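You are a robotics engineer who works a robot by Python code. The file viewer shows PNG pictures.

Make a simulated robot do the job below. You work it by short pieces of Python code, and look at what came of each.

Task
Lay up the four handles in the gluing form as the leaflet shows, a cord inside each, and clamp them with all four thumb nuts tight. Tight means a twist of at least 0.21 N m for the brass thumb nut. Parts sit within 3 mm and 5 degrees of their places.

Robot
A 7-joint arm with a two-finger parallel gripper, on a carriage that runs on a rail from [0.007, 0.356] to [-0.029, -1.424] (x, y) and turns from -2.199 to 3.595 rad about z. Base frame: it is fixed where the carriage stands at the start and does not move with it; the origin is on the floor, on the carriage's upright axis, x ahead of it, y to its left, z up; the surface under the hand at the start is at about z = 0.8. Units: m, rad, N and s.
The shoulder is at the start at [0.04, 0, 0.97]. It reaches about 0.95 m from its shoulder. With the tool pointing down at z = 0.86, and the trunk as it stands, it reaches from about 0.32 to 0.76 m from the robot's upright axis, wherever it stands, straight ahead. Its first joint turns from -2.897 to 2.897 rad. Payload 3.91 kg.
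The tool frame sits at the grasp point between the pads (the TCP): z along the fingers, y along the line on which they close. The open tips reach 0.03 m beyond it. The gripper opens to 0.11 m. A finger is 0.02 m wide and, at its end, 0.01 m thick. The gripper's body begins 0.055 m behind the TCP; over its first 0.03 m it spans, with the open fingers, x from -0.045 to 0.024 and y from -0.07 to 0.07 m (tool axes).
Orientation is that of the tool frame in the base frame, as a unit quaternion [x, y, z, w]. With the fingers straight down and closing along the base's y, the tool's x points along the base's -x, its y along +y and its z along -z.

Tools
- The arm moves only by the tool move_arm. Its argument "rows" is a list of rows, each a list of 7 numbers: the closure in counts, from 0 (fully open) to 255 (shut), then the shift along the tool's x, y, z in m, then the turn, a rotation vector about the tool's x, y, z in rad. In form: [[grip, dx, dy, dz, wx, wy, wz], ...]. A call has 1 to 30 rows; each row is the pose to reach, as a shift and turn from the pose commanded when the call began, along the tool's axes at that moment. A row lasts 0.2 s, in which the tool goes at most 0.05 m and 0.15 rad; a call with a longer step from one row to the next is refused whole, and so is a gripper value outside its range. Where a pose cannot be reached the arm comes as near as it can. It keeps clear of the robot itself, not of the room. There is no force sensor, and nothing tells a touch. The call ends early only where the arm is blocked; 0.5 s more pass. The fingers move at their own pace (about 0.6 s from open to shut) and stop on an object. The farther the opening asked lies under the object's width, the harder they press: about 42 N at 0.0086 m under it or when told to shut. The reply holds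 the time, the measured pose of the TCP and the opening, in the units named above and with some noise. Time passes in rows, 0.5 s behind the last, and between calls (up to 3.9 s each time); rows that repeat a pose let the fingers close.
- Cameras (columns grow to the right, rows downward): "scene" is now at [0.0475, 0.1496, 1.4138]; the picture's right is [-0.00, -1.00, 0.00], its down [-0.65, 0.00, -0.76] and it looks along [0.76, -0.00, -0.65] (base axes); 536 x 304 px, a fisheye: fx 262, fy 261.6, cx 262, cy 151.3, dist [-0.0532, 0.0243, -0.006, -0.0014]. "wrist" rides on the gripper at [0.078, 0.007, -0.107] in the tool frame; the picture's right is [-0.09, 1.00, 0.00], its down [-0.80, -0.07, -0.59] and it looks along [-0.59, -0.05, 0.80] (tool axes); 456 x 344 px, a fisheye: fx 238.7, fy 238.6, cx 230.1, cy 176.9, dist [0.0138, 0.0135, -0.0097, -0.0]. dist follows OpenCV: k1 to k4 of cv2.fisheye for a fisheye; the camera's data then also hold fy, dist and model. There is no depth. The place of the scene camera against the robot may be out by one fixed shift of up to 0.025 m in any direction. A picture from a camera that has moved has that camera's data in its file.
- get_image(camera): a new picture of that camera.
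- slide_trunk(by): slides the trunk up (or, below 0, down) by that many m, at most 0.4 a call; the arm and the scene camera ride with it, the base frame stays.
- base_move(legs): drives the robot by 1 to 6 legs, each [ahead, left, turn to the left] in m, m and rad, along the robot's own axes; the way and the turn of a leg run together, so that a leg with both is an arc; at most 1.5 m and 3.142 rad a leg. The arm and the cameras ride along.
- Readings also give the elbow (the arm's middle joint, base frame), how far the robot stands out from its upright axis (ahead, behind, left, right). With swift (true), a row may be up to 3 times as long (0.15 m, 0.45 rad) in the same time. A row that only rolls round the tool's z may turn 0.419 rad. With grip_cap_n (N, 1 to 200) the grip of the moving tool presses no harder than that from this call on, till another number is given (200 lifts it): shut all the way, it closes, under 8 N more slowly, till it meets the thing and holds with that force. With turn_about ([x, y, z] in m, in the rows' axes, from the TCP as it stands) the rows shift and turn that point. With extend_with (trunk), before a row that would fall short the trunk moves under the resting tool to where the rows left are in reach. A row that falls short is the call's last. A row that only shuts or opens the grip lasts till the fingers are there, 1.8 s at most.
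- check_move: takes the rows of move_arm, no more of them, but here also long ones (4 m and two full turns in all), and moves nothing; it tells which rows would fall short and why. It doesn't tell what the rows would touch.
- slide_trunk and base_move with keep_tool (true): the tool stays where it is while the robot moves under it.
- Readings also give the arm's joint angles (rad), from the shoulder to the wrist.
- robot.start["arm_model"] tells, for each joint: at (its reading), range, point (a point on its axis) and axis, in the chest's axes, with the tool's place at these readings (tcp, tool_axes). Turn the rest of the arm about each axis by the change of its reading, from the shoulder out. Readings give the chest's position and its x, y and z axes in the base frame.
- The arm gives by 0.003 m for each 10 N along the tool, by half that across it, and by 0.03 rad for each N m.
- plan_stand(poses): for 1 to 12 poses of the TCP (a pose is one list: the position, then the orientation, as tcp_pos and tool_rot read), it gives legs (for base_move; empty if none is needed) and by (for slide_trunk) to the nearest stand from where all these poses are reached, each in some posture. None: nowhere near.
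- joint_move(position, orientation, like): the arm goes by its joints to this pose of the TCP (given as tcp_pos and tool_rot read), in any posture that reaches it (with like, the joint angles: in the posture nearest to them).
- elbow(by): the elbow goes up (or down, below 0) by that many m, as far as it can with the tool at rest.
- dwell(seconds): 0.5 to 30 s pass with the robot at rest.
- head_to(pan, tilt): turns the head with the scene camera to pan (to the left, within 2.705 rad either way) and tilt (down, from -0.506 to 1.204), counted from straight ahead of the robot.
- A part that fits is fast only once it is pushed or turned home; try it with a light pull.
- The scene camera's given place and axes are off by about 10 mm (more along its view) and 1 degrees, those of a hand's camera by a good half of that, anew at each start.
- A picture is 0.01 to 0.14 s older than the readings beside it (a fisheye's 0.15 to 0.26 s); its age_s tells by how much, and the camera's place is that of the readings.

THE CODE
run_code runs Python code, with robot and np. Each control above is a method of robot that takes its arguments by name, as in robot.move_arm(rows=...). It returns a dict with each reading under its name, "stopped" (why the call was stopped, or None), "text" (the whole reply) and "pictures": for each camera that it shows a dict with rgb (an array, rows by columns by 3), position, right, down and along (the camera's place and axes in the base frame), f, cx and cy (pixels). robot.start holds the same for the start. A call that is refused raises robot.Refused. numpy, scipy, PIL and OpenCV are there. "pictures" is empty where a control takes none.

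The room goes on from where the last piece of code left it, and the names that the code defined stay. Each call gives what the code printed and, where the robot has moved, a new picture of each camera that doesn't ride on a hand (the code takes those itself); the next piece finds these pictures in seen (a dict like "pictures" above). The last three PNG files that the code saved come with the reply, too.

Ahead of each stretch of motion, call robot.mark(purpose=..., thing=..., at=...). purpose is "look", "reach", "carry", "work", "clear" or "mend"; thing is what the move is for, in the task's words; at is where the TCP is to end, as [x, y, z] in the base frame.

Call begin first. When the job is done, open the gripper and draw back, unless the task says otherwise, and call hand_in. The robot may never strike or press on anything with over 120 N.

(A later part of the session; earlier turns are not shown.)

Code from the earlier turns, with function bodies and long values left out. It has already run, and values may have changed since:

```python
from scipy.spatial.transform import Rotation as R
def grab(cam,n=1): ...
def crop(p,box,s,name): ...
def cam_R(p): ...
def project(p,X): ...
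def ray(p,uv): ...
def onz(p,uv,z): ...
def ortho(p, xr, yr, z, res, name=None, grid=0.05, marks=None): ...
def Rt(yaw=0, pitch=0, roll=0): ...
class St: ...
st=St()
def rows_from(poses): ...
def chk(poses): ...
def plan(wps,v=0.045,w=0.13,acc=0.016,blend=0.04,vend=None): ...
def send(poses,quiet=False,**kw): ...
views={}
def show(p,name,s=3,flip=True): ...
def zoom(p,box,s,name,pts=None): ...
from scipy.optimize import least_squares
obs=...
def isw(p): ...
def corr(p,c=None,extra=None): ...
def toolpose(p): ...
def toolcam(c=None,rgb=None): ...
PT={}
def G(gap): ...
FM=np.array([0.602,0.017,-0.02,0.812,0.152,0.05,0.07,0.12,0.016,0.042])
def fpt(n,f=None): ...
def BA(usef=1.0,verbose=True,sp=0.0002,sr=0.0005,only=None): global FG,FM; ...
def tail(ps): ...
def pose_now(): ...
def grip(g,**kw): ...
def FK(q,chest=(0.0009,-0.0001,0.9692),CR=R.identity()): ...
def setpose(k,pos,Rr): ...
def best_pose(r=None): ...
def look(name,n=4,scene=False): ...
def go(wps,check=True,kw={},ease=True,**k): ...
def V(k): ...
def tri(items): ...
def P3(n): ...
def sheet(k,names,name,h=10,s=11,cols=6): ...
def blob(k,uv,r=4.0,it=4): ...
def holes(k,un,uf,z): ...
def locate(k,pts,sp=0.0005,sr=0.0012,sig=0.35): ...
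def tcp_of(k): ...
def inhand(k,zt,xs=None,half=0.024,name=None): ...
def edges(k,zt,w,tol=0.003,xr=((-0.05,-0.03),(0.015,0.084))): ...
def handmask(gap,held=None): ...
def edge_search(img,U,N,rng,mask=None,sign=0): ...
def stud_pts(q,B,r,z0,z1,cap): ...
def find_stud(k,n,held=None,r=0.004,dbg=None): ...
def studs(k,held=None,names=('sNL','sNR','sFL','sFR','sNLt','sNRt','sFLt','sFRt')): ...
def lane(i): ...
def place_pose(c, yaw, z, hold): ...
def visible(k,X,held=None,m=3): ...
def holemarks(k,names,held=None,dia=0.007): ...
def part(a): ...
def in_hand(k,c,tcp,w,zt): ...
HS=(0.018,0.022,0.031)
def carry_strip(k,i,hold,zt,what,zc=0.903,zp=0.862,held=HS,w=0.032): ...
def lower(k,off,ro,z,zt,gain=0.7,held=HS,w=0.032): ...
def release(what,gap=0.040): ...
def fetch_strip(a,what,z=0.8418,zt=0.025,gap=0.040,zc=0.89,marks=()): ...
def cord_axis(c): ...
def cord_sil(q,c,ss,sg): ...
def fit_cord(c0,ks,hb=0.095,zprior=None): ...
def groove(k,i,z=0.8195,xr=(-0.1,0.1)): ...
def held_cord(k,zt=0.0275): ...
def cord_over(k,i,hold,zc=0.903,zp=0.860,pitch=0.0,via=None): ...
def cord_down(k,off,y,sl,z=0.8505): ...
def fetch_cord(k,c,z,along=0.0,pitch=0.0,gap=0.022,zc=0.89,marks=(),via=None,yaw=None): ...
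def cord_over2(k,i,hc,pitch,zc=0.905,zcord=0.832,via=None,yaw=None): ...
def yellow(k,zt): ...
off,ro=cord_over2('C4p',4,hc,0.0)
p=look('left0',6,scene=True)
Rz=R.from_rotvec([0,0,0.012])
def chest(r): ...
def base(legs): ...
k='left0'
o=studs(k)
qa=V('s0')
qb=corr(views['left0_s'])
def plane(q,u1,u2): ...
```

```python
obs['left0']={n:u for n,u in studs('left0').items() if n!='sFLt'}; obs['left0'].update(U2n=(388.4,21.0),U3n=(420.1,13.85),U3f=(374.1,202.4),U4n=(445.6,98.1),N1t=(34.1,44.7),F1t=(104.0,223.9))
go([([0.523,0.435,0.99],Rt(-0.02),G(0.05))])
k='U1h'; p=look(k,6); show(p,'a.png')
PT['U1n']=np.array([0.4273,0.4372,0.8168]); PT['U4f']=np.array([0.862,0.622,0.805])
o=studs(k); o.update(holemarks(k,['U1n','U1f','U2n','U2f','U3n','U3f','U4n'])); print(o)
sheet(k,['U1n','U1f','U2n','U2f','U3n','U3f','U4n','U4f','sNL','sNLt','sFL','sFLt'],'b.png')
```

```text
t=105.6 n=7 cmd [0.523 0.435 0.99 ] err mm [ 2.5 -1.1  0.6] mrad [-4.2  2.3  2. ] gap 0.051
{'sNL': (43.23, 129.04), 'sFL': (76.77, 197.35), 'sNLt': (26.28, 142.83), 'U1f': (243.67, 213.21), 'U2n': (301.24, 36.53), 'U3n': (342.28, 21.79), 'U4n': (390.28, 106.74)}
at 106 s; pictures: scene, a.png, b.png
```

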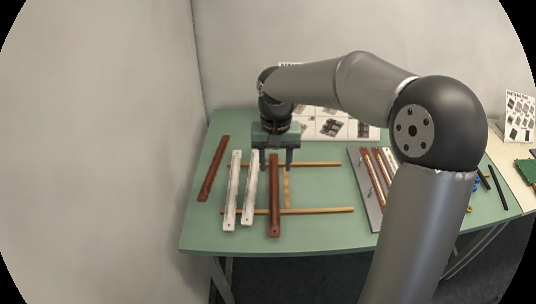

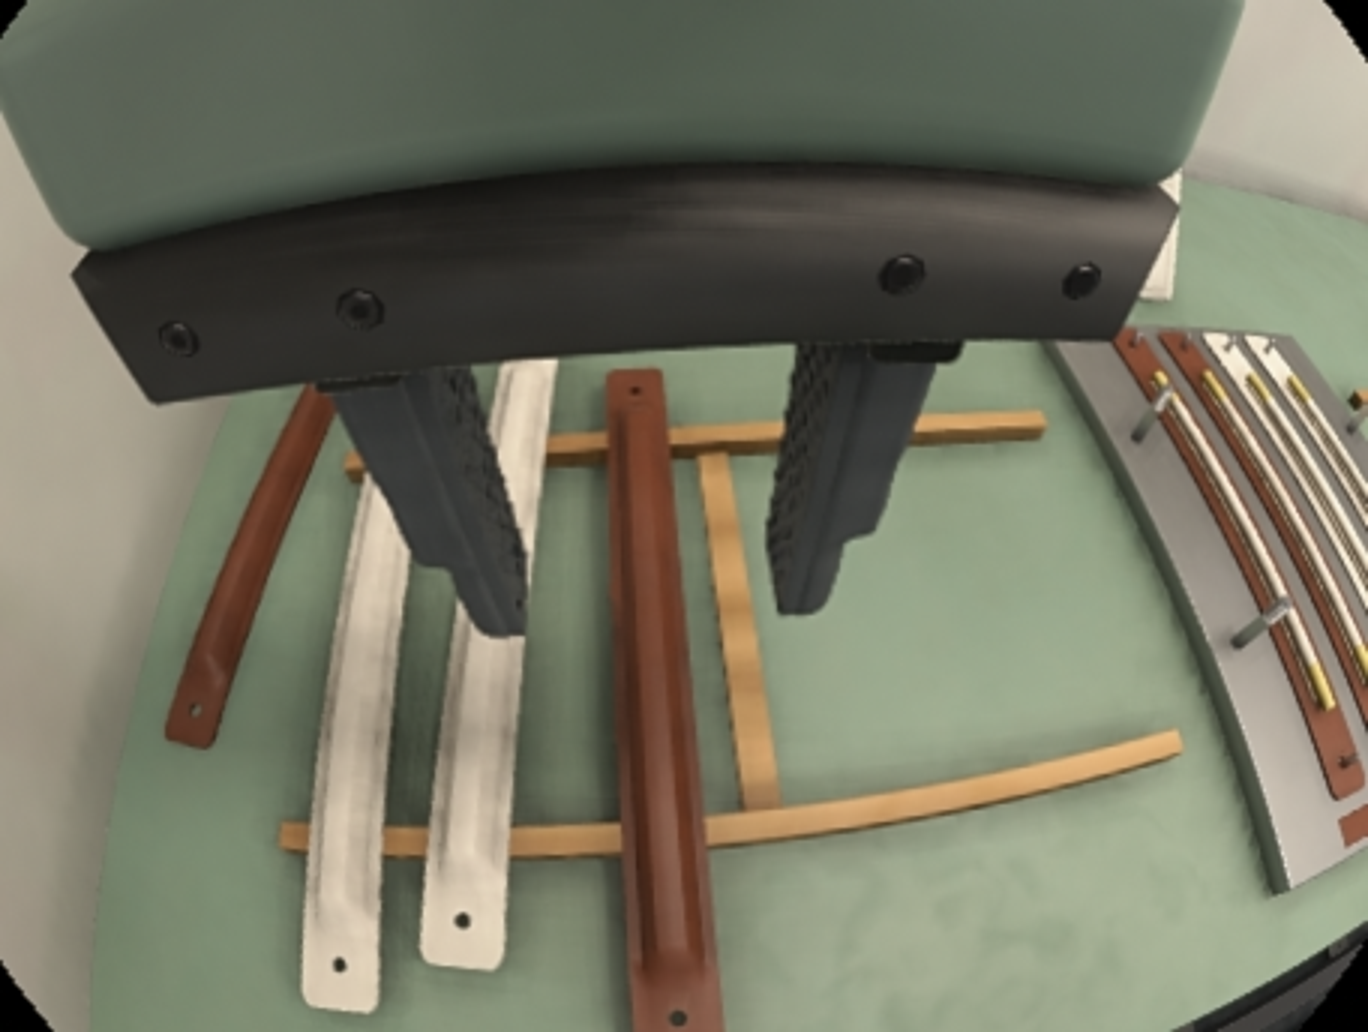

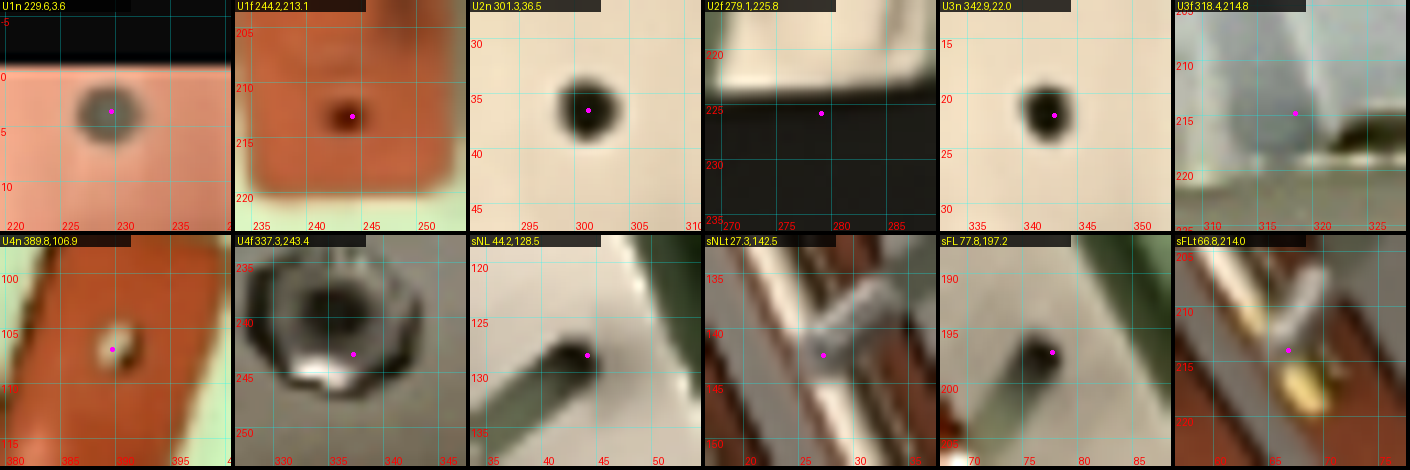

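```python
import time
o['U1n']=(229.4,3.95); o['U4n']=(390.1,106.8); obs['U1h']=o
obs['cordh'].pop('sFRt',None); obs['L2h'].pop('sFRt',None); obs['L2h'].pop('sNLt',None)
obs['L2h']['U1n']=(406.5,1.9)
t0=time.time(); BA(1.0,True,sp=0.0006,sr=0.0012,only=['U1n','U1f','U2n','U2f','U3n','U3f','U4n','nutA','nutB','nutC','nutD','b1n','b1f','b2n','b2f','k2n']); print(time.time()-t0)
for a in ('U1','U2','U3','b1','b2'): d=PT[a+'f']-PT[a+'n']; print(a,np.linalg.norm(d),part(a))
```

```text
cost 80.0 w [-5.5 -0.3  4.2 -4.4  0.9 -1.5] sd [0.2 0.5 1.1 1.1 1.  0.9]
s [  9.5 -11.2 -10.2  -4.1   2.6  24.8]
form [ 0.6005  0.0143 -0.0193  0.8157  0.1518  0.05    0.07    0.1201  0.0145  0.0442] sd [0.6 0.3 1.  1.1 0.2 0.1 0.1 0.2 0.2 0.2]
cam in tool [ 0.0759  0.0009 -0.103 ] FG [0.0095 0.0011 0.0296] finger res max 0.62
  form1 rms 0.18 [ 0.  -1.2  0.1 -0.6  1.3 -0.7] {}
  w0 rms 0.25 [ 0.3  0.1  0.   0.2 -0.4  0.1] {}
  leaf1 rms 0.35 [-0.8 -0.5  0.2 -0.9  0.5 -1.2] {'cFR': [-0.9, 0.2]}
  s0 rms 0.21 [-0.  -0.   0.   0.   0.  -0.1] {}
  c1h2 rms 0.18 [-0.5 -0.1  0.6  0.4 -0.7  2.9] {}
  c1g rms 0.12 [ 0.1  0.4 -0.1 -0.5 -0.4 -1.3] {}
  L1h rms 0.15 [-0.2 -0.1  0.6 -0.4 -0.  -0.2] {}
  L1g0 rms 0.21 [0.  1.5 0.8 0.4 0.3 0.6] {}
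  L2h rms 0.15 [ 0.   0.3 -0.2  0.3  0.2  0.2] {}
  L1p rms 0.09 [ 0.8 -0.4 -0.3 -0.3 -0.2 -0.3] {}
  c1over rms 0.04 [-0.3 -0.3 -0.2 -0.2  0.2  0. ] {}
  cordh rms 0.09 [ 0.  -0.1 -0.1 -0.1 -0.1  0.5] {}
  cords rms 0.23 [ 1.   0.3 -1.1  0.5 -0.6 -0.4] {}
  left0 rms 0.13 [-0.2  0.1 -0.1  0.2  0.  -0.2] {}
  U1h rms 0.09 [ 0.   0.3 -0.3  0.9  0.   0.4] {}
U1n [0.4279 0.4375 0.8178] [0.8 0.6 1.5]
U1f [0.7302 0.4291 0.817 ] [1.1 0.7 1.4]
U2n [0.4685 0.5134 0.8173] [0.8 0.9 1.6]
U2f [0.77   0.4885 0.8166] [2.7 3.  2.8]
U3n [0.4493 0.5634 0.8174] [0.8 1.2 1.9]
U3f [0.7516 0.5578 0.817 ] [3.4 3.3 3.5]
U4n [0.5615 0.6558 0.8046] [1.3 2.6 3. ]
nutA [ 0.5822 -0.1405  0.8151] [0.6 0.4 1.1]
nutB [ 0.5045 -0.2582  0.815 ] [0.7 0.9 1.6]
nutC [ 0.4301 -0.2678  0.8143] [0.7 0.6 1.3]
nutD [ 0.3921 -0.1703  0.8144] [0.7 0.5 1.3]
b1n [ 0.5138 -0.3394  0.834 ] [0.7 0.5 1.3]
b1f [ 0.7524 -0.3427  0.8354] [1.  1.5 1.5]
b2n [ 0.5541 -0.393   0.834 ] [0.7 0.6 1.3]
b2f [ 0.7913 -0.4126  0.8357] [1.3 1.9 1.6]
k2n [ 0.4012 -0.512   0.8089] [1.  1.2 2.8]
9.580760717391968
U1 0.302427622302671 (array([0.57907698, 0.43329526, 0.81740033]), np.float64(-0.02778130079763216))
U2 0.3025677185925053 (array([0.61924551, 0.50094456, 0.81696936]), np.float64(-0.08260662298058338))
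U3 0.30236616633076707 (array([0.60048876, 0.56060365, 0.81717537]), np.float64(-0.018667295017745996))
b1 0.2386316850818315 (array([ 0.6331122 , -0.34102159,  0.8346658 ]), np.float64(-0.013754284257243673))
b2 0.2379998077923935 (array([ 0.67269581, -0.40278557,  0.83481933]), np.float64(-0.08257213808427076))
at 106 s; pictures: none, as the robot has not moved
```

```python
def part(a):
    d=PT[a+'f']-PT[a+'n']; yaw=np.arctan2(d[1],d[0]); h=0.1518 if a[0] in'LU' else 0.12
    return PT[a+'n']+h*np.array([np.cos(yaw),np.sin(yaw),0]),yaw
HU=(0.018,0.014,0.031)
def grip_strip(a,z=0.8425,zt=0.026,gap=0.044,marks=(),pre=None):
    c,yaw=part(a); g1=np.array([c[0],c[1],z])
    go((pre or [])+[(g1+[0,0,0.05],Rt(yaw),G(gap)),(g1,Rt(yaw),G(gap),0.012)],blend=0.03); b0=best_pose()
    p=look(a+'g0'); y,sl=edges(a+'g0',zt,0.032,xr=((0.015,0.084),)); assert abs(y)<0.0035
    grip(255,grip_cap_n=20)
    p=look(a+'g1'); show(p,'c.png',2); b1=best_pose(); setpose(a+'g1',(b0[0]+b1[0])/2,b1[1])
    o=studs(a+'g1',HU,('sNL','sFL')); o.update(holemarks(a+'g1',marks,HU)); print(o)
    return in_hand(a+'g1',c,locate(a+'g1',o,0.0006,0.0012) if o else tcp_of(a+'g1'),0.032,zt)
hold=grip_strip('U1',marks=['U2f','U3f','U4n'])
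off,ro=carry_strip('U1p',2,hold,0.026,'brown upper strip to lane 2',zp=0.866,held=HU)
show(views['U1p'],'a.png',2); crop(views['U1p_s'],(320,120,450,245),7,'b.png')
```

```text
t=107.9 n=10 cmd [0.5797 0.4333 0.8425] err mm [ 1.8 -0.6  0.4] mrad [-4.7  4.3 -6.4] gap 0.0449
U1g0 edges y0 mm [ 16.74 -15.07] slope mrad [-6.7 -5.5] mad [0.05 0.01] width 31.80
t=109.4 n=1 tcp [0.5811, 0.4316, 0.8419] err mm [ 1.4 -1.7 -0.6] rot mrad [-5.9  6.1 -8.2] gap 0.0313 stop None
{'sFL': (17.79, 240.54)}
U1g1 shift [ 0.2  0.2 -0.2  0.3 -0.   0.4] res [0.2 0. ]
U1g1 edges y0 mm [ 16.22 -15.86] slope mrad [-3.5 -3.1] mad [0.04 0.02] width 32.08
hold x 1.93 y 0.18 mm, slope -3.3 mrad; tcp [0.5817 0.4327 0.8425]
t=113.3 n=17 cmd [0.6029 0.0391 0.866 ] err mm [ 0.6 -0.5  0.1] mrad [-2.6  6.1 -2.3] gap 0.031
U1p edges y0 mm [ 16.16 -15.86] slope mrad [-3.2 -2.6] mad [0.05 0.01] width 32.01
U1p shift [-0.5 -0.2  0.6 -0.2  0.1 -0.2] res [-0.1  0.  -0.1 -0.1 -0.   0.1  0.1  0.   0.1 -0. ]
['sNL', 'sNR', 'sFL', 'sFR', 'sNLt'] off mm [ 0.13 -0.79  0.72] mrad [-2.8  6.1 -2.9]
at 113 s; pictures: scene, c.png, a.png, b.png
```

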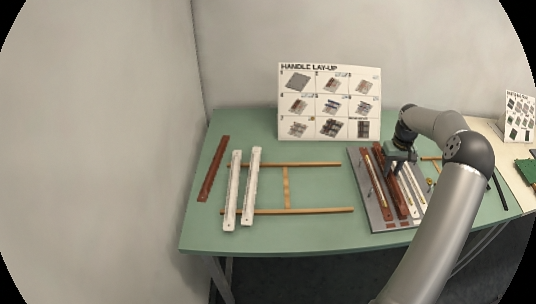

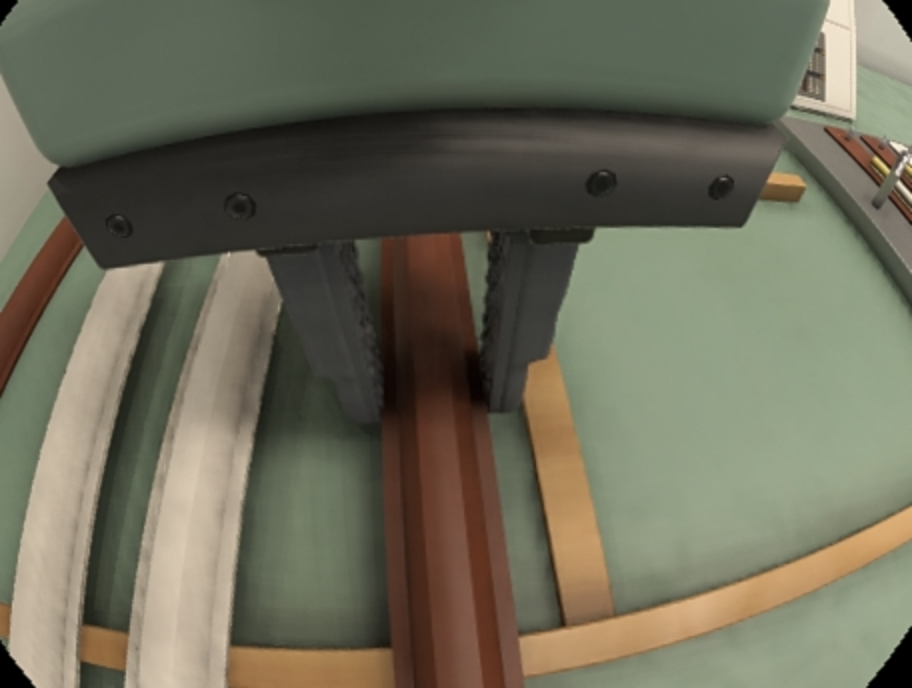

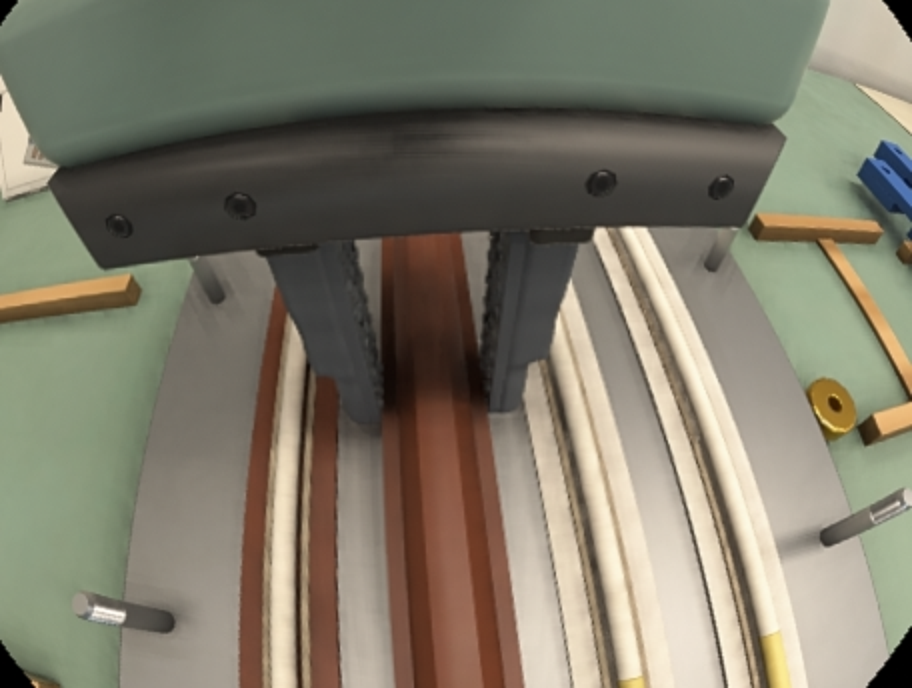

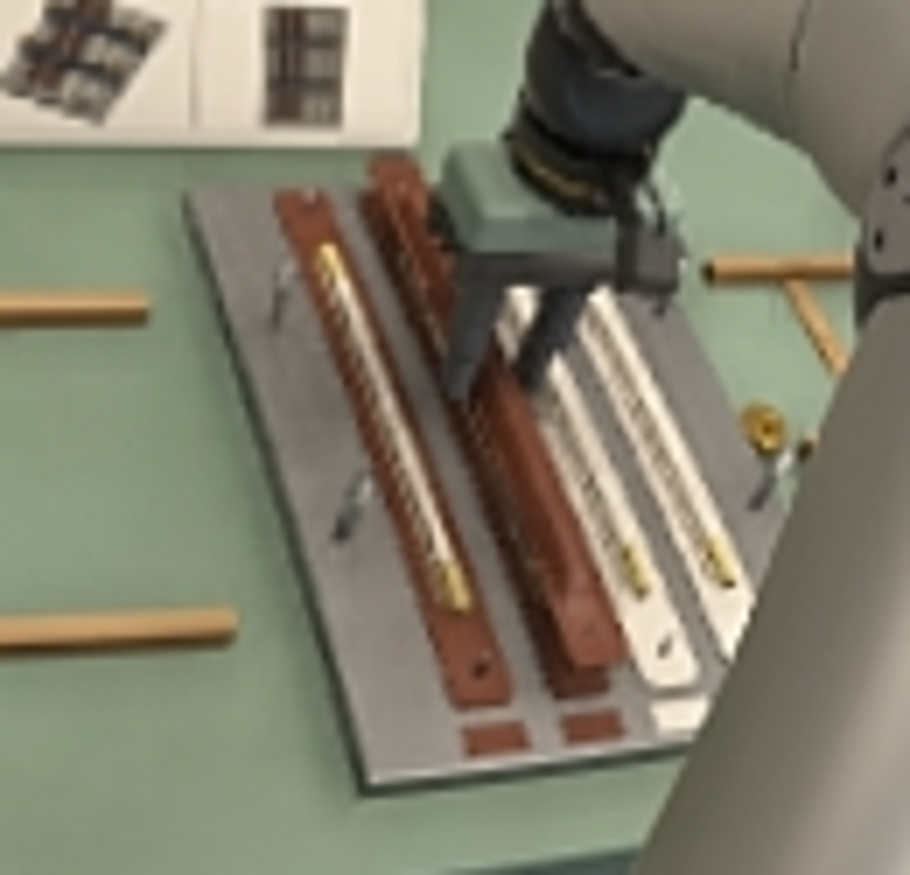

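```python
def lower(k,off,ro,z,zt,gain=0.7,held=HS,w=0.032):
    tgt=st.p-gain*off; tR2=R.from_rotvec([0,0,-gain*ro[2]])*st.R
    go([([tgt[0],tgt[1],st.p[2]-0.004],tR2,255,0.005),([tgt[0],tgt[1],z],tR2,255,0.005)],blend=0.002)
    p=look(k,scene=True); edges(k,zt,w); o=studs(k,held)
    if o: a,A=locate(k,o,0.0008,0.0015); print('tcp',np.round(a,4),np.round((A*Rt(FM[2]).inv()).as_rotvec()*1000,1))
    show(p,'a.png',2); q=views[k+'_s']; u=project(corr(q),FM[[0,1,3]]).astype(int); crop(q,(u[0]-65,u[1]-60,u[0]+65,u[1]+60),7,'b.png')
lower('U1d',off,ro,0.8485,0.026,gain=0.6,held=HU)
```

```text
t=114.6 n=6 cmd [0.6029 0.0396 0.8485] err mm [-0.6 -1.1  0.5] mrad [-2.8  6.7 -4.7] gap 0.031
U1d edges y0 mm [ 16.15 -15.87] slope mrad [-3.7 -2.1] mad [0.06 0.01] width 32.02
U1d shift [ 0.4  0.8  1.1  0.4 -0.2 -0.2] res [ 0.1  0.1 -0.  -0. ]
tcp [0.6027 0.0393 0.8501] [-2.5  6.5 -6.5]
at 115 s; pictures: scene, a.png, b.png
```

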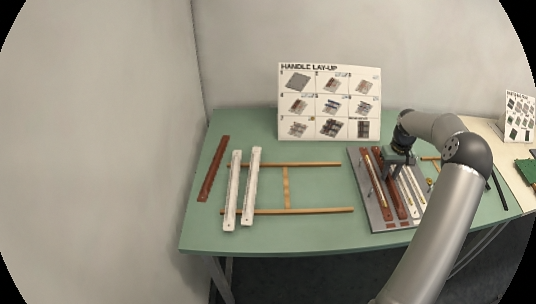

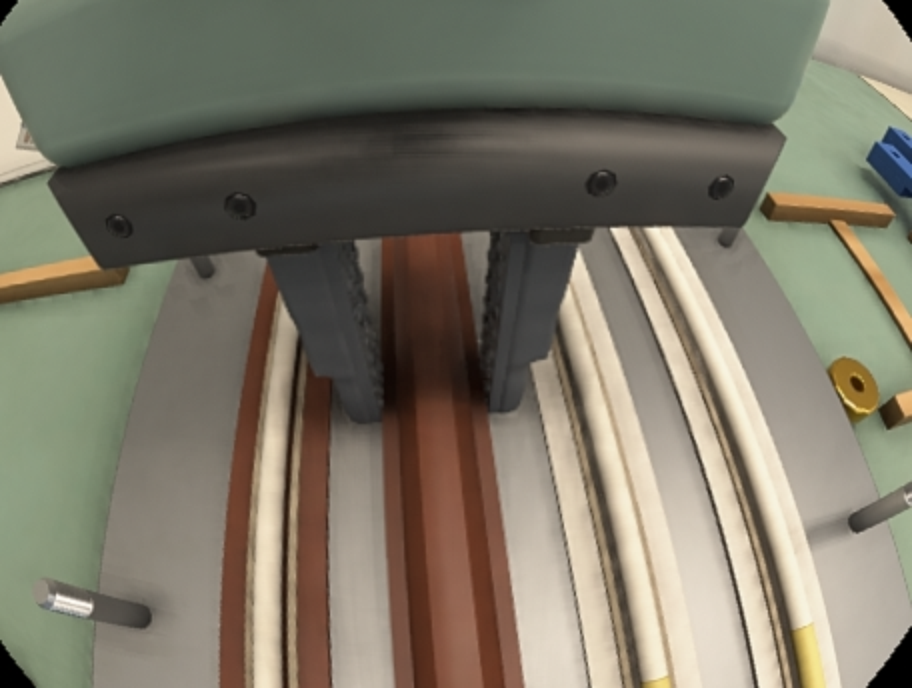

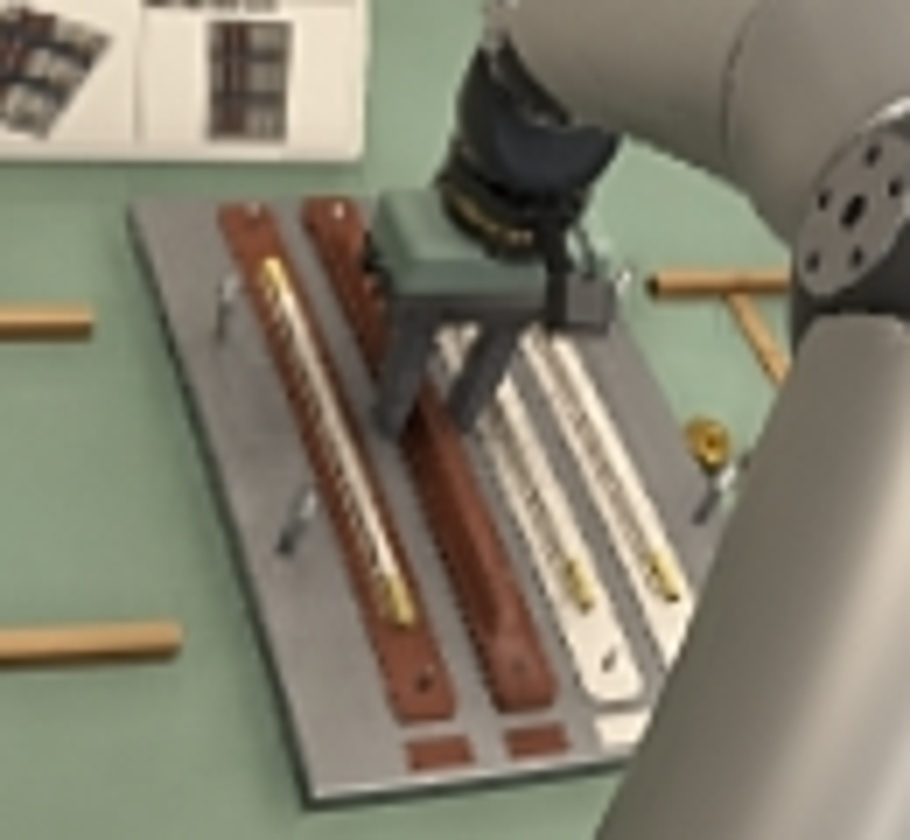

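```python
release('brown upper strip in lane 2')
p=look('U1r'); edges('U1r',0.0290,0.032,xr=((0.015,0.084),))
# the drive left a small constant offset between my bookkeeping and the arm's aim
st.R=R.from_rotvec([-0.0036,0.0048,-0.0028])*st.R; st.p=st.p+[0.0009,-0.0006,0]
hold=fetch_strip('U2','white upper strip',z=0.8422,zt=0.026,gap=0.042,zc=0.895,marks=['U4n','U3f'])
show(views['U2g1'],'c.png',2)
off,ro=carry_strip('U2p',3,hold,0.026,'white upper strip to lane 3',zp=0.866,held=HU)
assert np.abs(off[:2]).max()<0.003 and abs(ro[2])<0.009
lower('U2d',off,ro,0.8483,0.026,gain=0.45,held=HU)
```

```text
U1r edges y0 mm [ 14.79 -17.19] slope mrad [-5.3 -4. ] mad [0.03 0.02] width 31.98
t=119.0 n=17 cmd [0.6198 0.5009 0.8602] err mm [-0.9 -0.3  1.3] mrad [0.1 2.1 4.7] gap 0.0413
U2h2 edges y0 mm [ 16.81 -15.29] slope mrad [4.9 7. ] mad [0.02 0.03] width 32.10
t=120.1 n=3 cmd [0.6198 0.5014 0.8422] err mm [-0.6  0.   0.5] mrad [1.3 2.2 0.4] gap 0.0413
t=121.2 n=1 tcp [0.6185, 0.5012, 0.843] err mm [-1.3 -0.2  0.8] rot mrad [2.2 3.9 0.8] gap 0.0312 stop None
{'U4n': (441.99, 49.47)}
U2g1 shift [-0.2 -0.9 -1.6 -0.7  0.2  0.1] res [-0.2 -0.1]
U2g1 edges y0 mm [ 16.25 -15.99] slope mrad [-1.6 -1. ] mad [0.01 0.02] width 32.24
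hold x -0.71 y 0.13 mm, slope -1.3 mrad; tcp [0.6191 0.5004 0.8411]
t=125.3 n=20 cmd [ 0.5993 -0.0108  0.866 ] err mm [-1.3  0.   0.8] mrad [-5.  -0.2  0.5] gap 0.0312
U2p edges y0 mm [ 16.2  -15.98] slope mrad [-1.5 -0.8] mad [0.02 0.02] width 32.17
U2p shift [ 1.  -0.1  0.4  0.  -0.6 -1.4] res [ 0.1  0.2 -0.4  0.4 -0.1 -0.   0.1 -0.5]
['sNL', 'sNR', 'sFL', 'sNRt'] off mm [-0.29 -0.19  1.22] mrad [-4.9 -0.9 -1. ]
t=126.6 n=6 cmd [ 0.5995 -0.0107  0.8483] err mm [-1.  -1.  -0.1] mrad [ 3.9 -0.3 -1.4] gap 0.0312
U2d edges y0 mm [ 16.42 -15.97] slope mrad [-5.4 -0.9] mad [0.03 0.02] width 32.39
U2d shift [ 0.3  0.1  1.1  0.2 -0.2 -0.4] res [ 0.1  0.1 -0.   0.  -0.  -0. ]
tcp [ 0.5988 -0.0116  0.8493] [ 4.1 -0.5 -2.6]
at 127 s; pictures: scene, c.png, a.png, b.png
```

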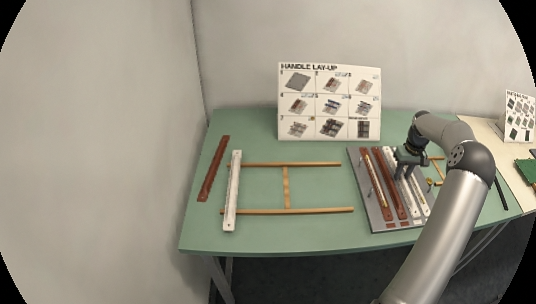

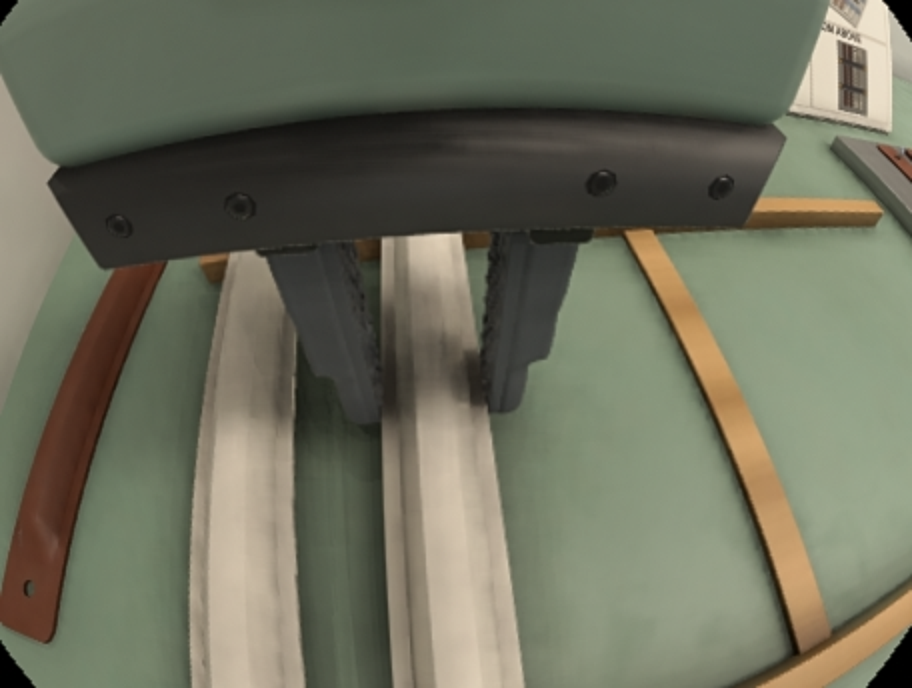

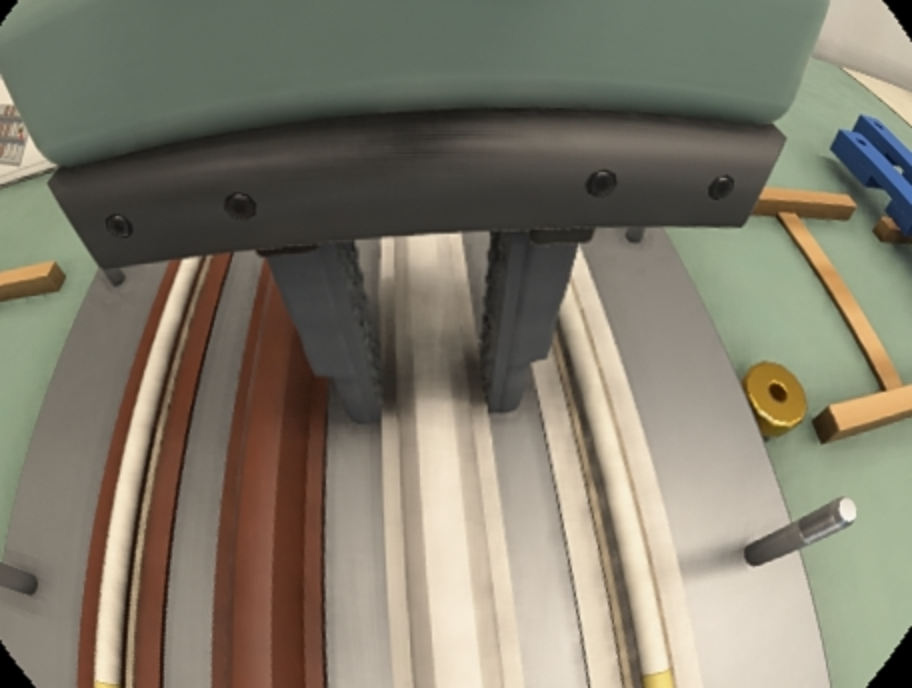

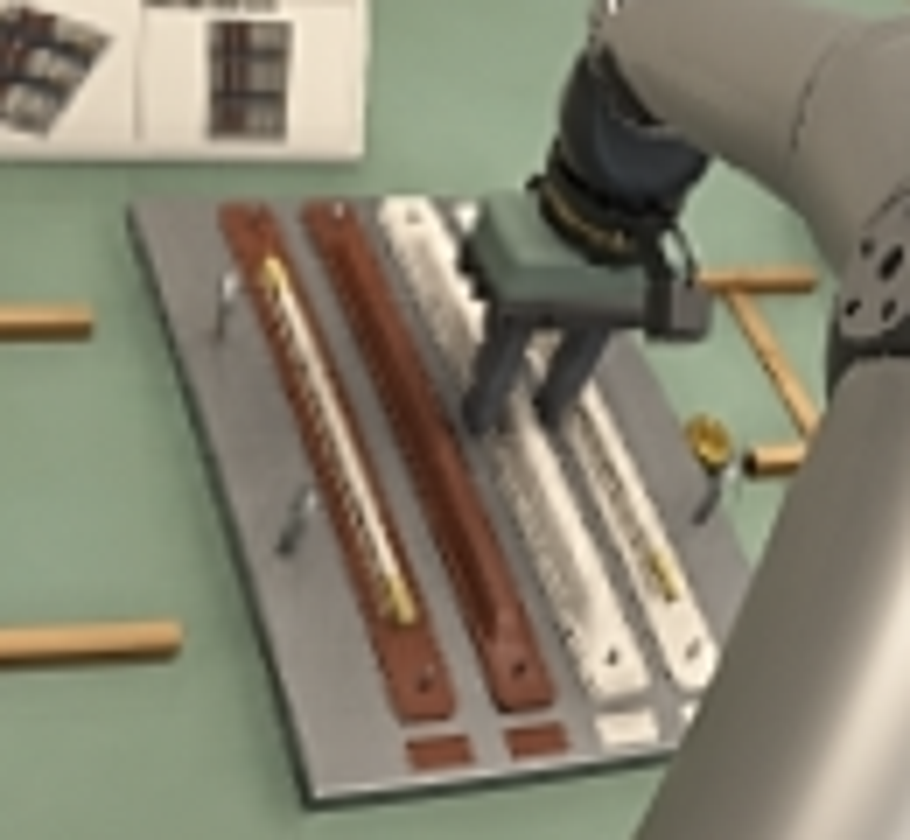

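```python
release('white upper strip in lane 3')
p=look('U2r'); edges('U2r',0.0280,0.032,xr=((0.015,0.084),))
hold=fetch_strip('U3','second white upper strip',z=0.8422,zt=0.026,gap=0.044,zc=0.895,marks=[])
show(views['U3g1'],'c.png',2)
off,ro=carry_strip('U3p',4,hold,0.026,'second white upper strip to lane 4',zp=0.866,held=HU)
assert np.abs(off[:2]).max()<0.003 and abs(ro[2])<0.009
lower('U3d',off,ro,0.8483,0.026,gain=0.45,held=HU)
```

```text
U2r edges y0 mm [ 17.06 -15.82] slope mrad [-16.2  -1.2] mad [0.08 0.01] width 32.88
t=131.4 n=20 cmd [0.6011 0.5606 0.8602] err mm [-1.3 -1.7  1.2] mrad [-2.4 -1.7 -4.1] gap 0.0434
U3h2 edges y0 mm [ 18.5  -13.29] slope mrad [-0.9 -0.7] mad [0.02 0.01] width 31.80
t=132.4 n=3 cmd [0.6011 0.5624 0.8422] err mm [-0.5 -1.   2.4] mrad [-2.2 -1.4 -4.2] gap 0.0434
t=133.5 n=1 tcp [0.6001, 0.5615, 0.8448] err mm [-1.  -0.9  2.6] rot mrad [-2.  -2.  -3.9] gap 0.0311 stop None
{}
U3g1 edges y0 mm [ 16.07 -15.73] slope mrad [-4.6 -2.3] mad [0.05 0.01] width 31.81
hold x -0.59 y 0.17 mm, slope -3.5 mrad; tcp [0.6005 0.5614 0.8447]
t=138.2 n=23 cmd [ 0.5985 -0.0608  0.866 ] err mm [-1.3 -0.3  1.6] mrad [-2.2 -2.5  0.2] gap 0.0309
U3p edges y0 mm [ 16.07 -15.72] slope mrad [-2.9 -1.3] mad [0.07 0.03] width 31.79
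U3p shift [ 0.3 -0.7  1.5 -0.1 -0.1  1.3] res [ 0.7 -0.2 -0.2  0.2 -0.7  0.4  0.5 -0.5]
['sNR', 'sFL', 'sNRt', 'sFLt'] off mm [-0.98 -0.96  3.09] mrad [-2.3 -2.5  0.1]
t=139.6 n=6 cmd [ 0.5989 -0.0604  0.8483] err mm [-1.7 -0.1  1. ] mrad [-2.6 -2.7  0.1] gap 0.0309
U3d edges y0 mm [ 16.02 -16.  ] slope mrad [-2.7  2.8] mad [0.1 0.1] width 32.02
U3d shift [ 0.3 -0.1  0.6  0.2  0.2  0.3] res [ 0.7 -0.2  0.  -0.1 -0.3  0.2]
tcp [ 0.5975 -0.0606  0.8498] [-2.3 -2.5 -3.1]
at 140 s; pictures: scene, c.png, a.png, b.png
```

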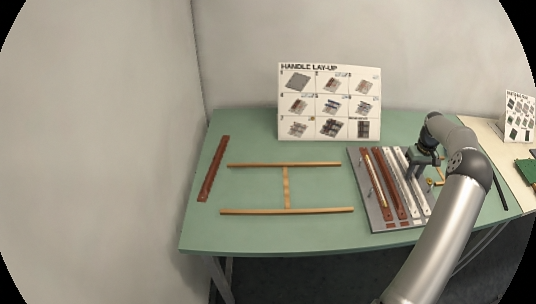

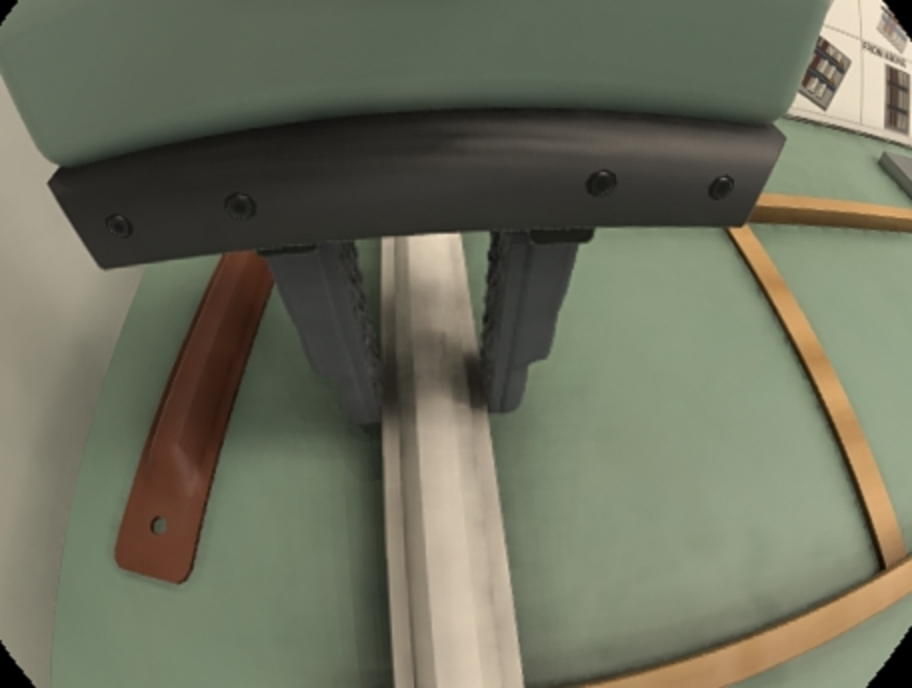

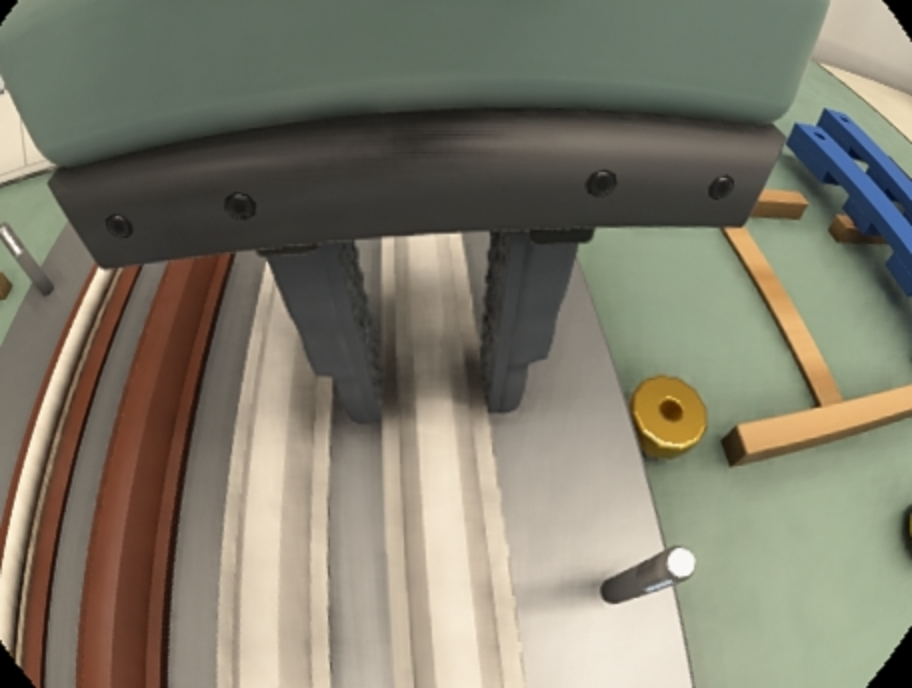

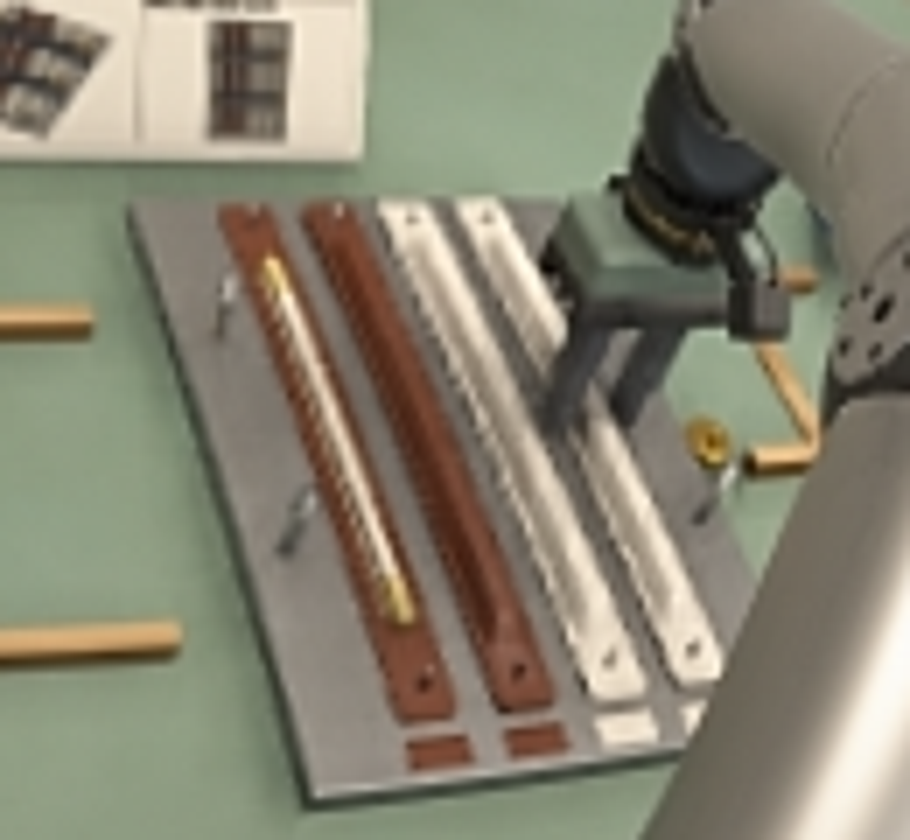

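```python
release('white upper strip in lane 4')
p=look('U3r'); show(p,'c.png',2)
print(chk([([0.63,0.64,0.92],Rt(-0.13),0),([0.695,0.639,0.86],Rt(-0.13),0),([0.695,0.639,0.83],Rt(-0.13),0),([0.712,0.637,0.83],Rt(-0.13),0)]))
robot.mark(purpose='reach',thing='second brown upper strip',at=[0.695,0.639,0.832])
go([([st.p[0],st.p[1],0.905],st.R,st.g),([0.635,0.642,0.92],Rt(-0.13),G(0.046))],blend=0.03)
k='U4h'; p=look(k,6,scene=True); show(p,'a.png')
for kk in('U2h2','U2g1','U3h2','U3g1',k): print(kk,project(V(kk),PT['U4n']))
ortho(V(k),(0.52,0.80),(0.52,0.72),0.805,0.0003,'b.png',grid=0.02,marks=[PT['U4n']])
```

```text
every row is in reach
t=144.9 n=22 cmd [0.635 0.642 0.92 ] err mm [-1.  -0.8  0.7] mrad [ 0.1 -0.5 -0.2] gap 0.045
U2h2 [424.36481908  46.03598583]
U2g1 [441.76988352  49.39945059]
U3h2 [365.80556887  74.73531053]
U3g1 [374.60828103  79.92322084]
U4h [235.06704267  24.76222282]
at 145 s; pictures: scene, c.png, a.png, b.png
```

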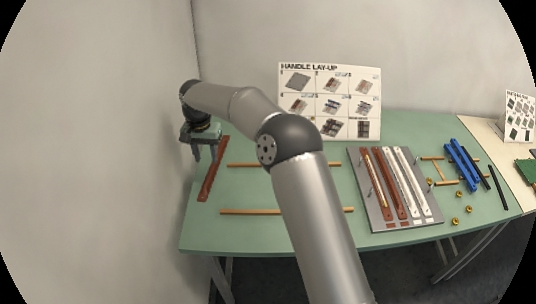

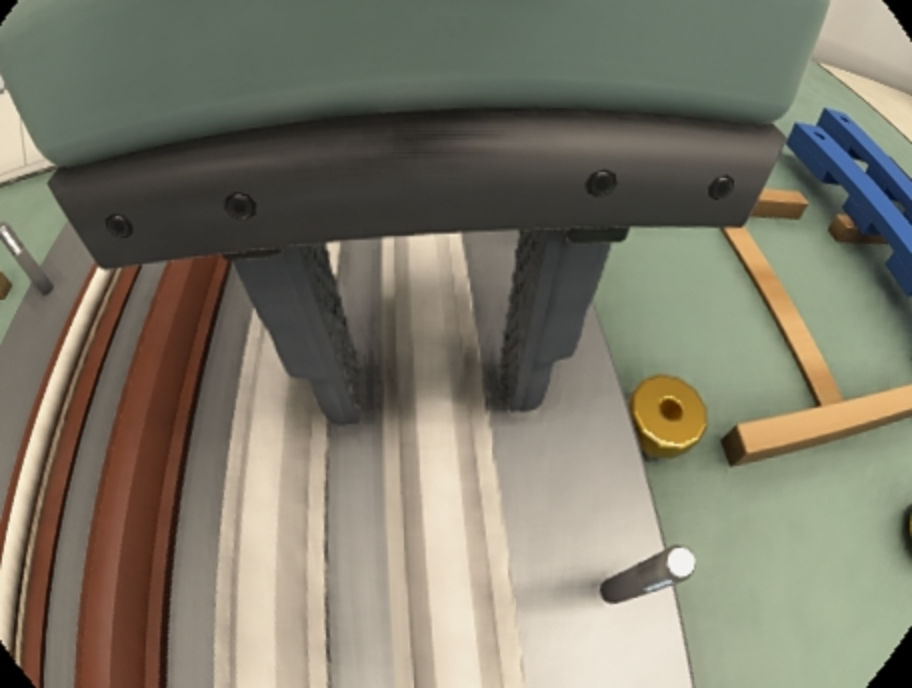

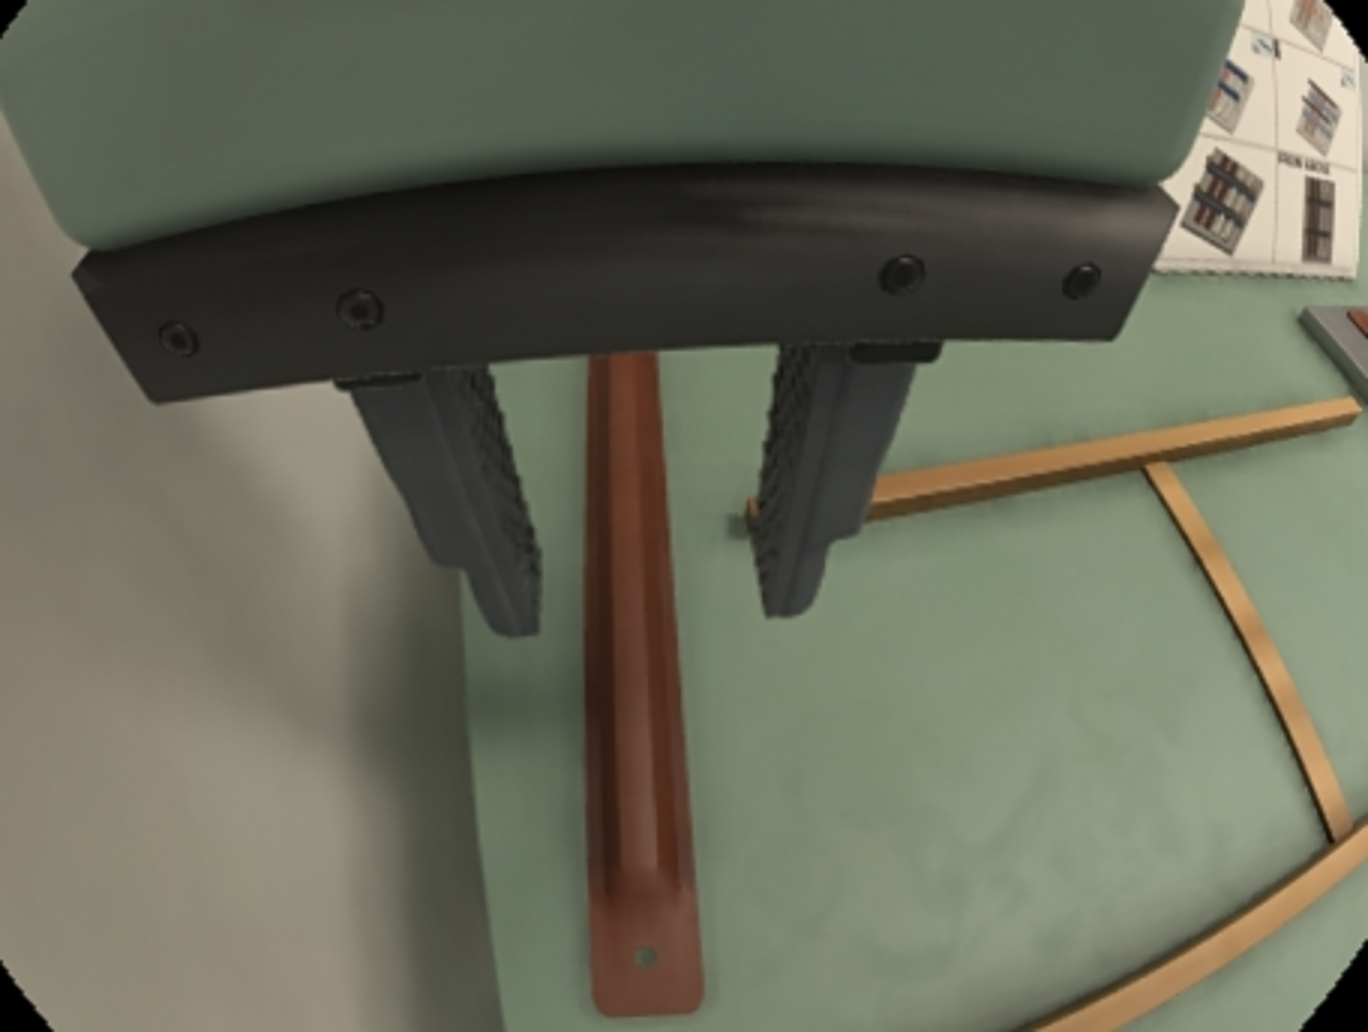

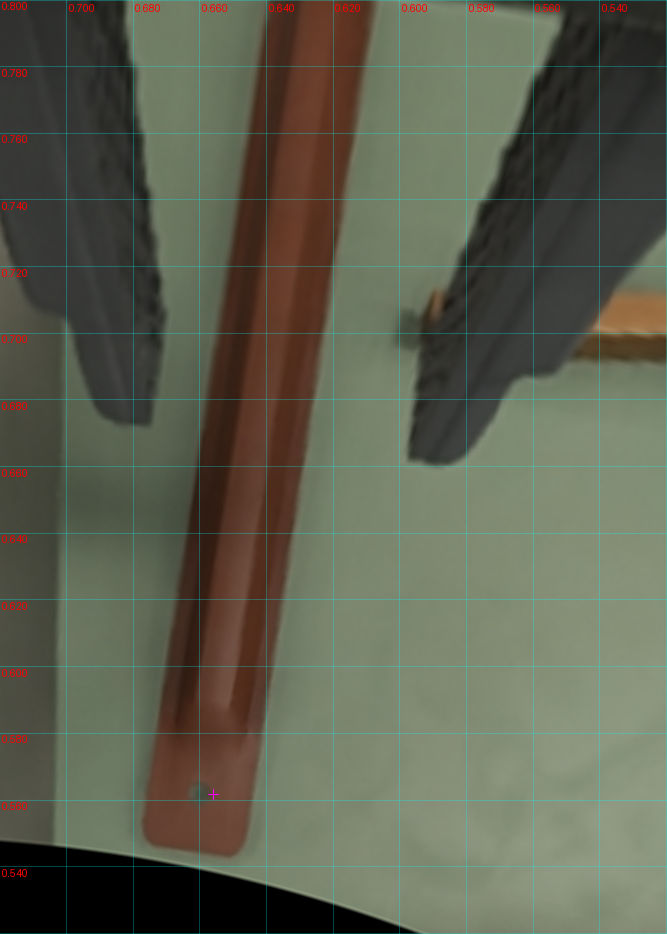

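```python
its=[('U4h',blob('U4h',(239.8,24.6),5.5)),('U3g1',blob('U3g1',(376.3,81),6)),('U3h2',blob('U3h2',(367.5,75.5),5.5)),('U2h2',blob('U2h2',(424.5,46),5)),('U1h',(390.1,106.8))]
X=tri(its); print(X,[(np.round(u,1),np.round(project(V(k),X)-u,1)) for k,u in its])
a,A=tcp_of('U4h'); zt=a[2]-X[2]; y,sl=edges('U4h',zt,0.032,tol=0.004,xr=((-0.05,0.06),))
yaw=np.arctan2(*A.apply([-1,-sl,0])[[1,0]]); print(yaw)
PT['U4n']=X; PT['U4f']=X+0.3036*np.array([np.cos(yaw),np.sin(yaw),0]); print(part('U4'))
sheet('U4h',['U4n'],'a.png'); sheet('U3g1',['U4n'],'b.png')
```

```text
[0.56268005 0.6597346  0.8013962 ] [(array([240.2,  24.4]), array([-0.5,  0.7])), (array([377.1,  81.1]), array([-0.4, -0.6])), (array([367.4,  75.8]), array([ 0.6, -0.5])), (array([426.1,  46.8]), array([-1. ,  0.3])), (array([390.1, 106.8]), array([0.8, 0. ]))]
U4h edges y0 mm [ 13.79 -13.86] slope mrad [22.7 36.6] mad [0.12 0.52] width 27.65
-0.1598252792281664
(array([0.71254538, 0.63557628, 0.8013962 ]), np.float64(-0.15982527922816625))
at 145 s; pictures: a.png, b.png
```

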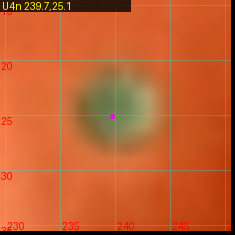

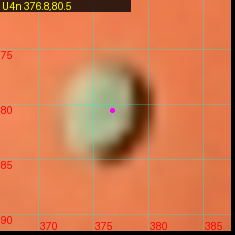

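```python
def fit_bar(ks,c,yaw,z,w,srange,fixz=False,rngs=(4,2.5,1.5),n=30,fixw=True):
    x=np.array([0,yaw,z,w]); c=np.array(c[:2]); v0=np.array([-np.sin(yaw),np.cos(yaw)]); ss=np.linspace(*srange,n)
    def pts(x,s,sg):
        u=np.array([np.cos(x[1]),np.sin(x[1])]); v=np.array([-u[1],u[0]]); P=c+x[0]*v0+s[:,None]*u+sg*x[3]/2*v; return np.c_[P,np.full(len(s),x[2])]
    for rng in rngs:
        D=[]
        for k in ks:
            q=V(k); img=q['rgb'].astype(np.float32); mask=handmask(q['gap'])
            for sg in(1,-1):
                U=project(q,pts(x,ss,sg)); T=project(q,pts(x,ss+0.001,sg))-U; N=np.c_[-T[:,1],T[:,0]]; N/=np.linalg.norm(N,axis=1)[:,None]
                t,s_,ok=edge_search(img,U,N,rng,mask); ok&=s_>8
                if ok.any(): D.append((q,ss[ok],sg,U[ok]+t[ok,None]*N[ok],N[ok]))
        f=lambda x: np.concatenate([((project(q,pts(x,s,sg))-U)*N).sum(1)/0.3 for q,s,sg,U,N in D]+[[(x[3]-w)/(1e-5 if fixw else 0.01),(x[2]-z)/(1e-5 if fixz else 0.01)]])
        s=least_squares(f,x,loss='cauchy',x_scale=0.001); x=s.x
    cc=c+x[0]*v0; print('bar centre',np.round(cc,4),'yaw %.4f z %.4f w %.4f'%tuple(x[1:]),'n',len(s.fun),'mad %.2f'%(np.median(np.abs(s.fun))*0.3)); return cc,x[1],x[2],x[3]
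cc,yaw,z,w=fit_bar(['U4h'],(0.712,0.6375),-0.151,0.804,0.0321,(-0.15,0.08))
n0=onz(V('U4h'),(240.0,24.4),z); print(n0)
PT['U4n']=n0; PT['U4f']=n0+0.3036*np.array([np.cos(yaw),np.sin(yaw),0]); c,yaw=part('U4'); print(c)
u=np.array([np.cos(yaw),np.sin(yaw),0]); g1=np.array([cc[0],cc[1],0.843])-0.01*u
go([(g1+[0,0,0.03],Rt(yaw),G(0.045)),(g1,Rt(yaw),G(0.045),0.014)],blend=0.02)
p=look('U4h2'); show(p,'a.png',2); r=fit_bar(['U4h2'],cc,yaw,z,0.0321,(-0.1,0.05)); print(tcp_of('U4h2')[0])
```

```text
bar centre [0.712  0.6373] yaw -0.1522 z 0.8008 w 0.0321 n 62 mad 0.12
[0.5620939  0.66015111 0.80078784]
[0.71213854 0.6371327  0.80078784]
t=146.6 n=8 cmd [0.7021 0.6388 0.843 ] err mm [-1.4  0.4  0.8] mrad [0.6 1.3 4.4] gap 0.045
bar centre [0.712  0.6372] yaw -0.1532 z 0.8012 w 0.0321 n 61 mad 0.13
[0.70072223 0.6392686  0.84379983]
at 147 s; pictures: scene, a.png
```

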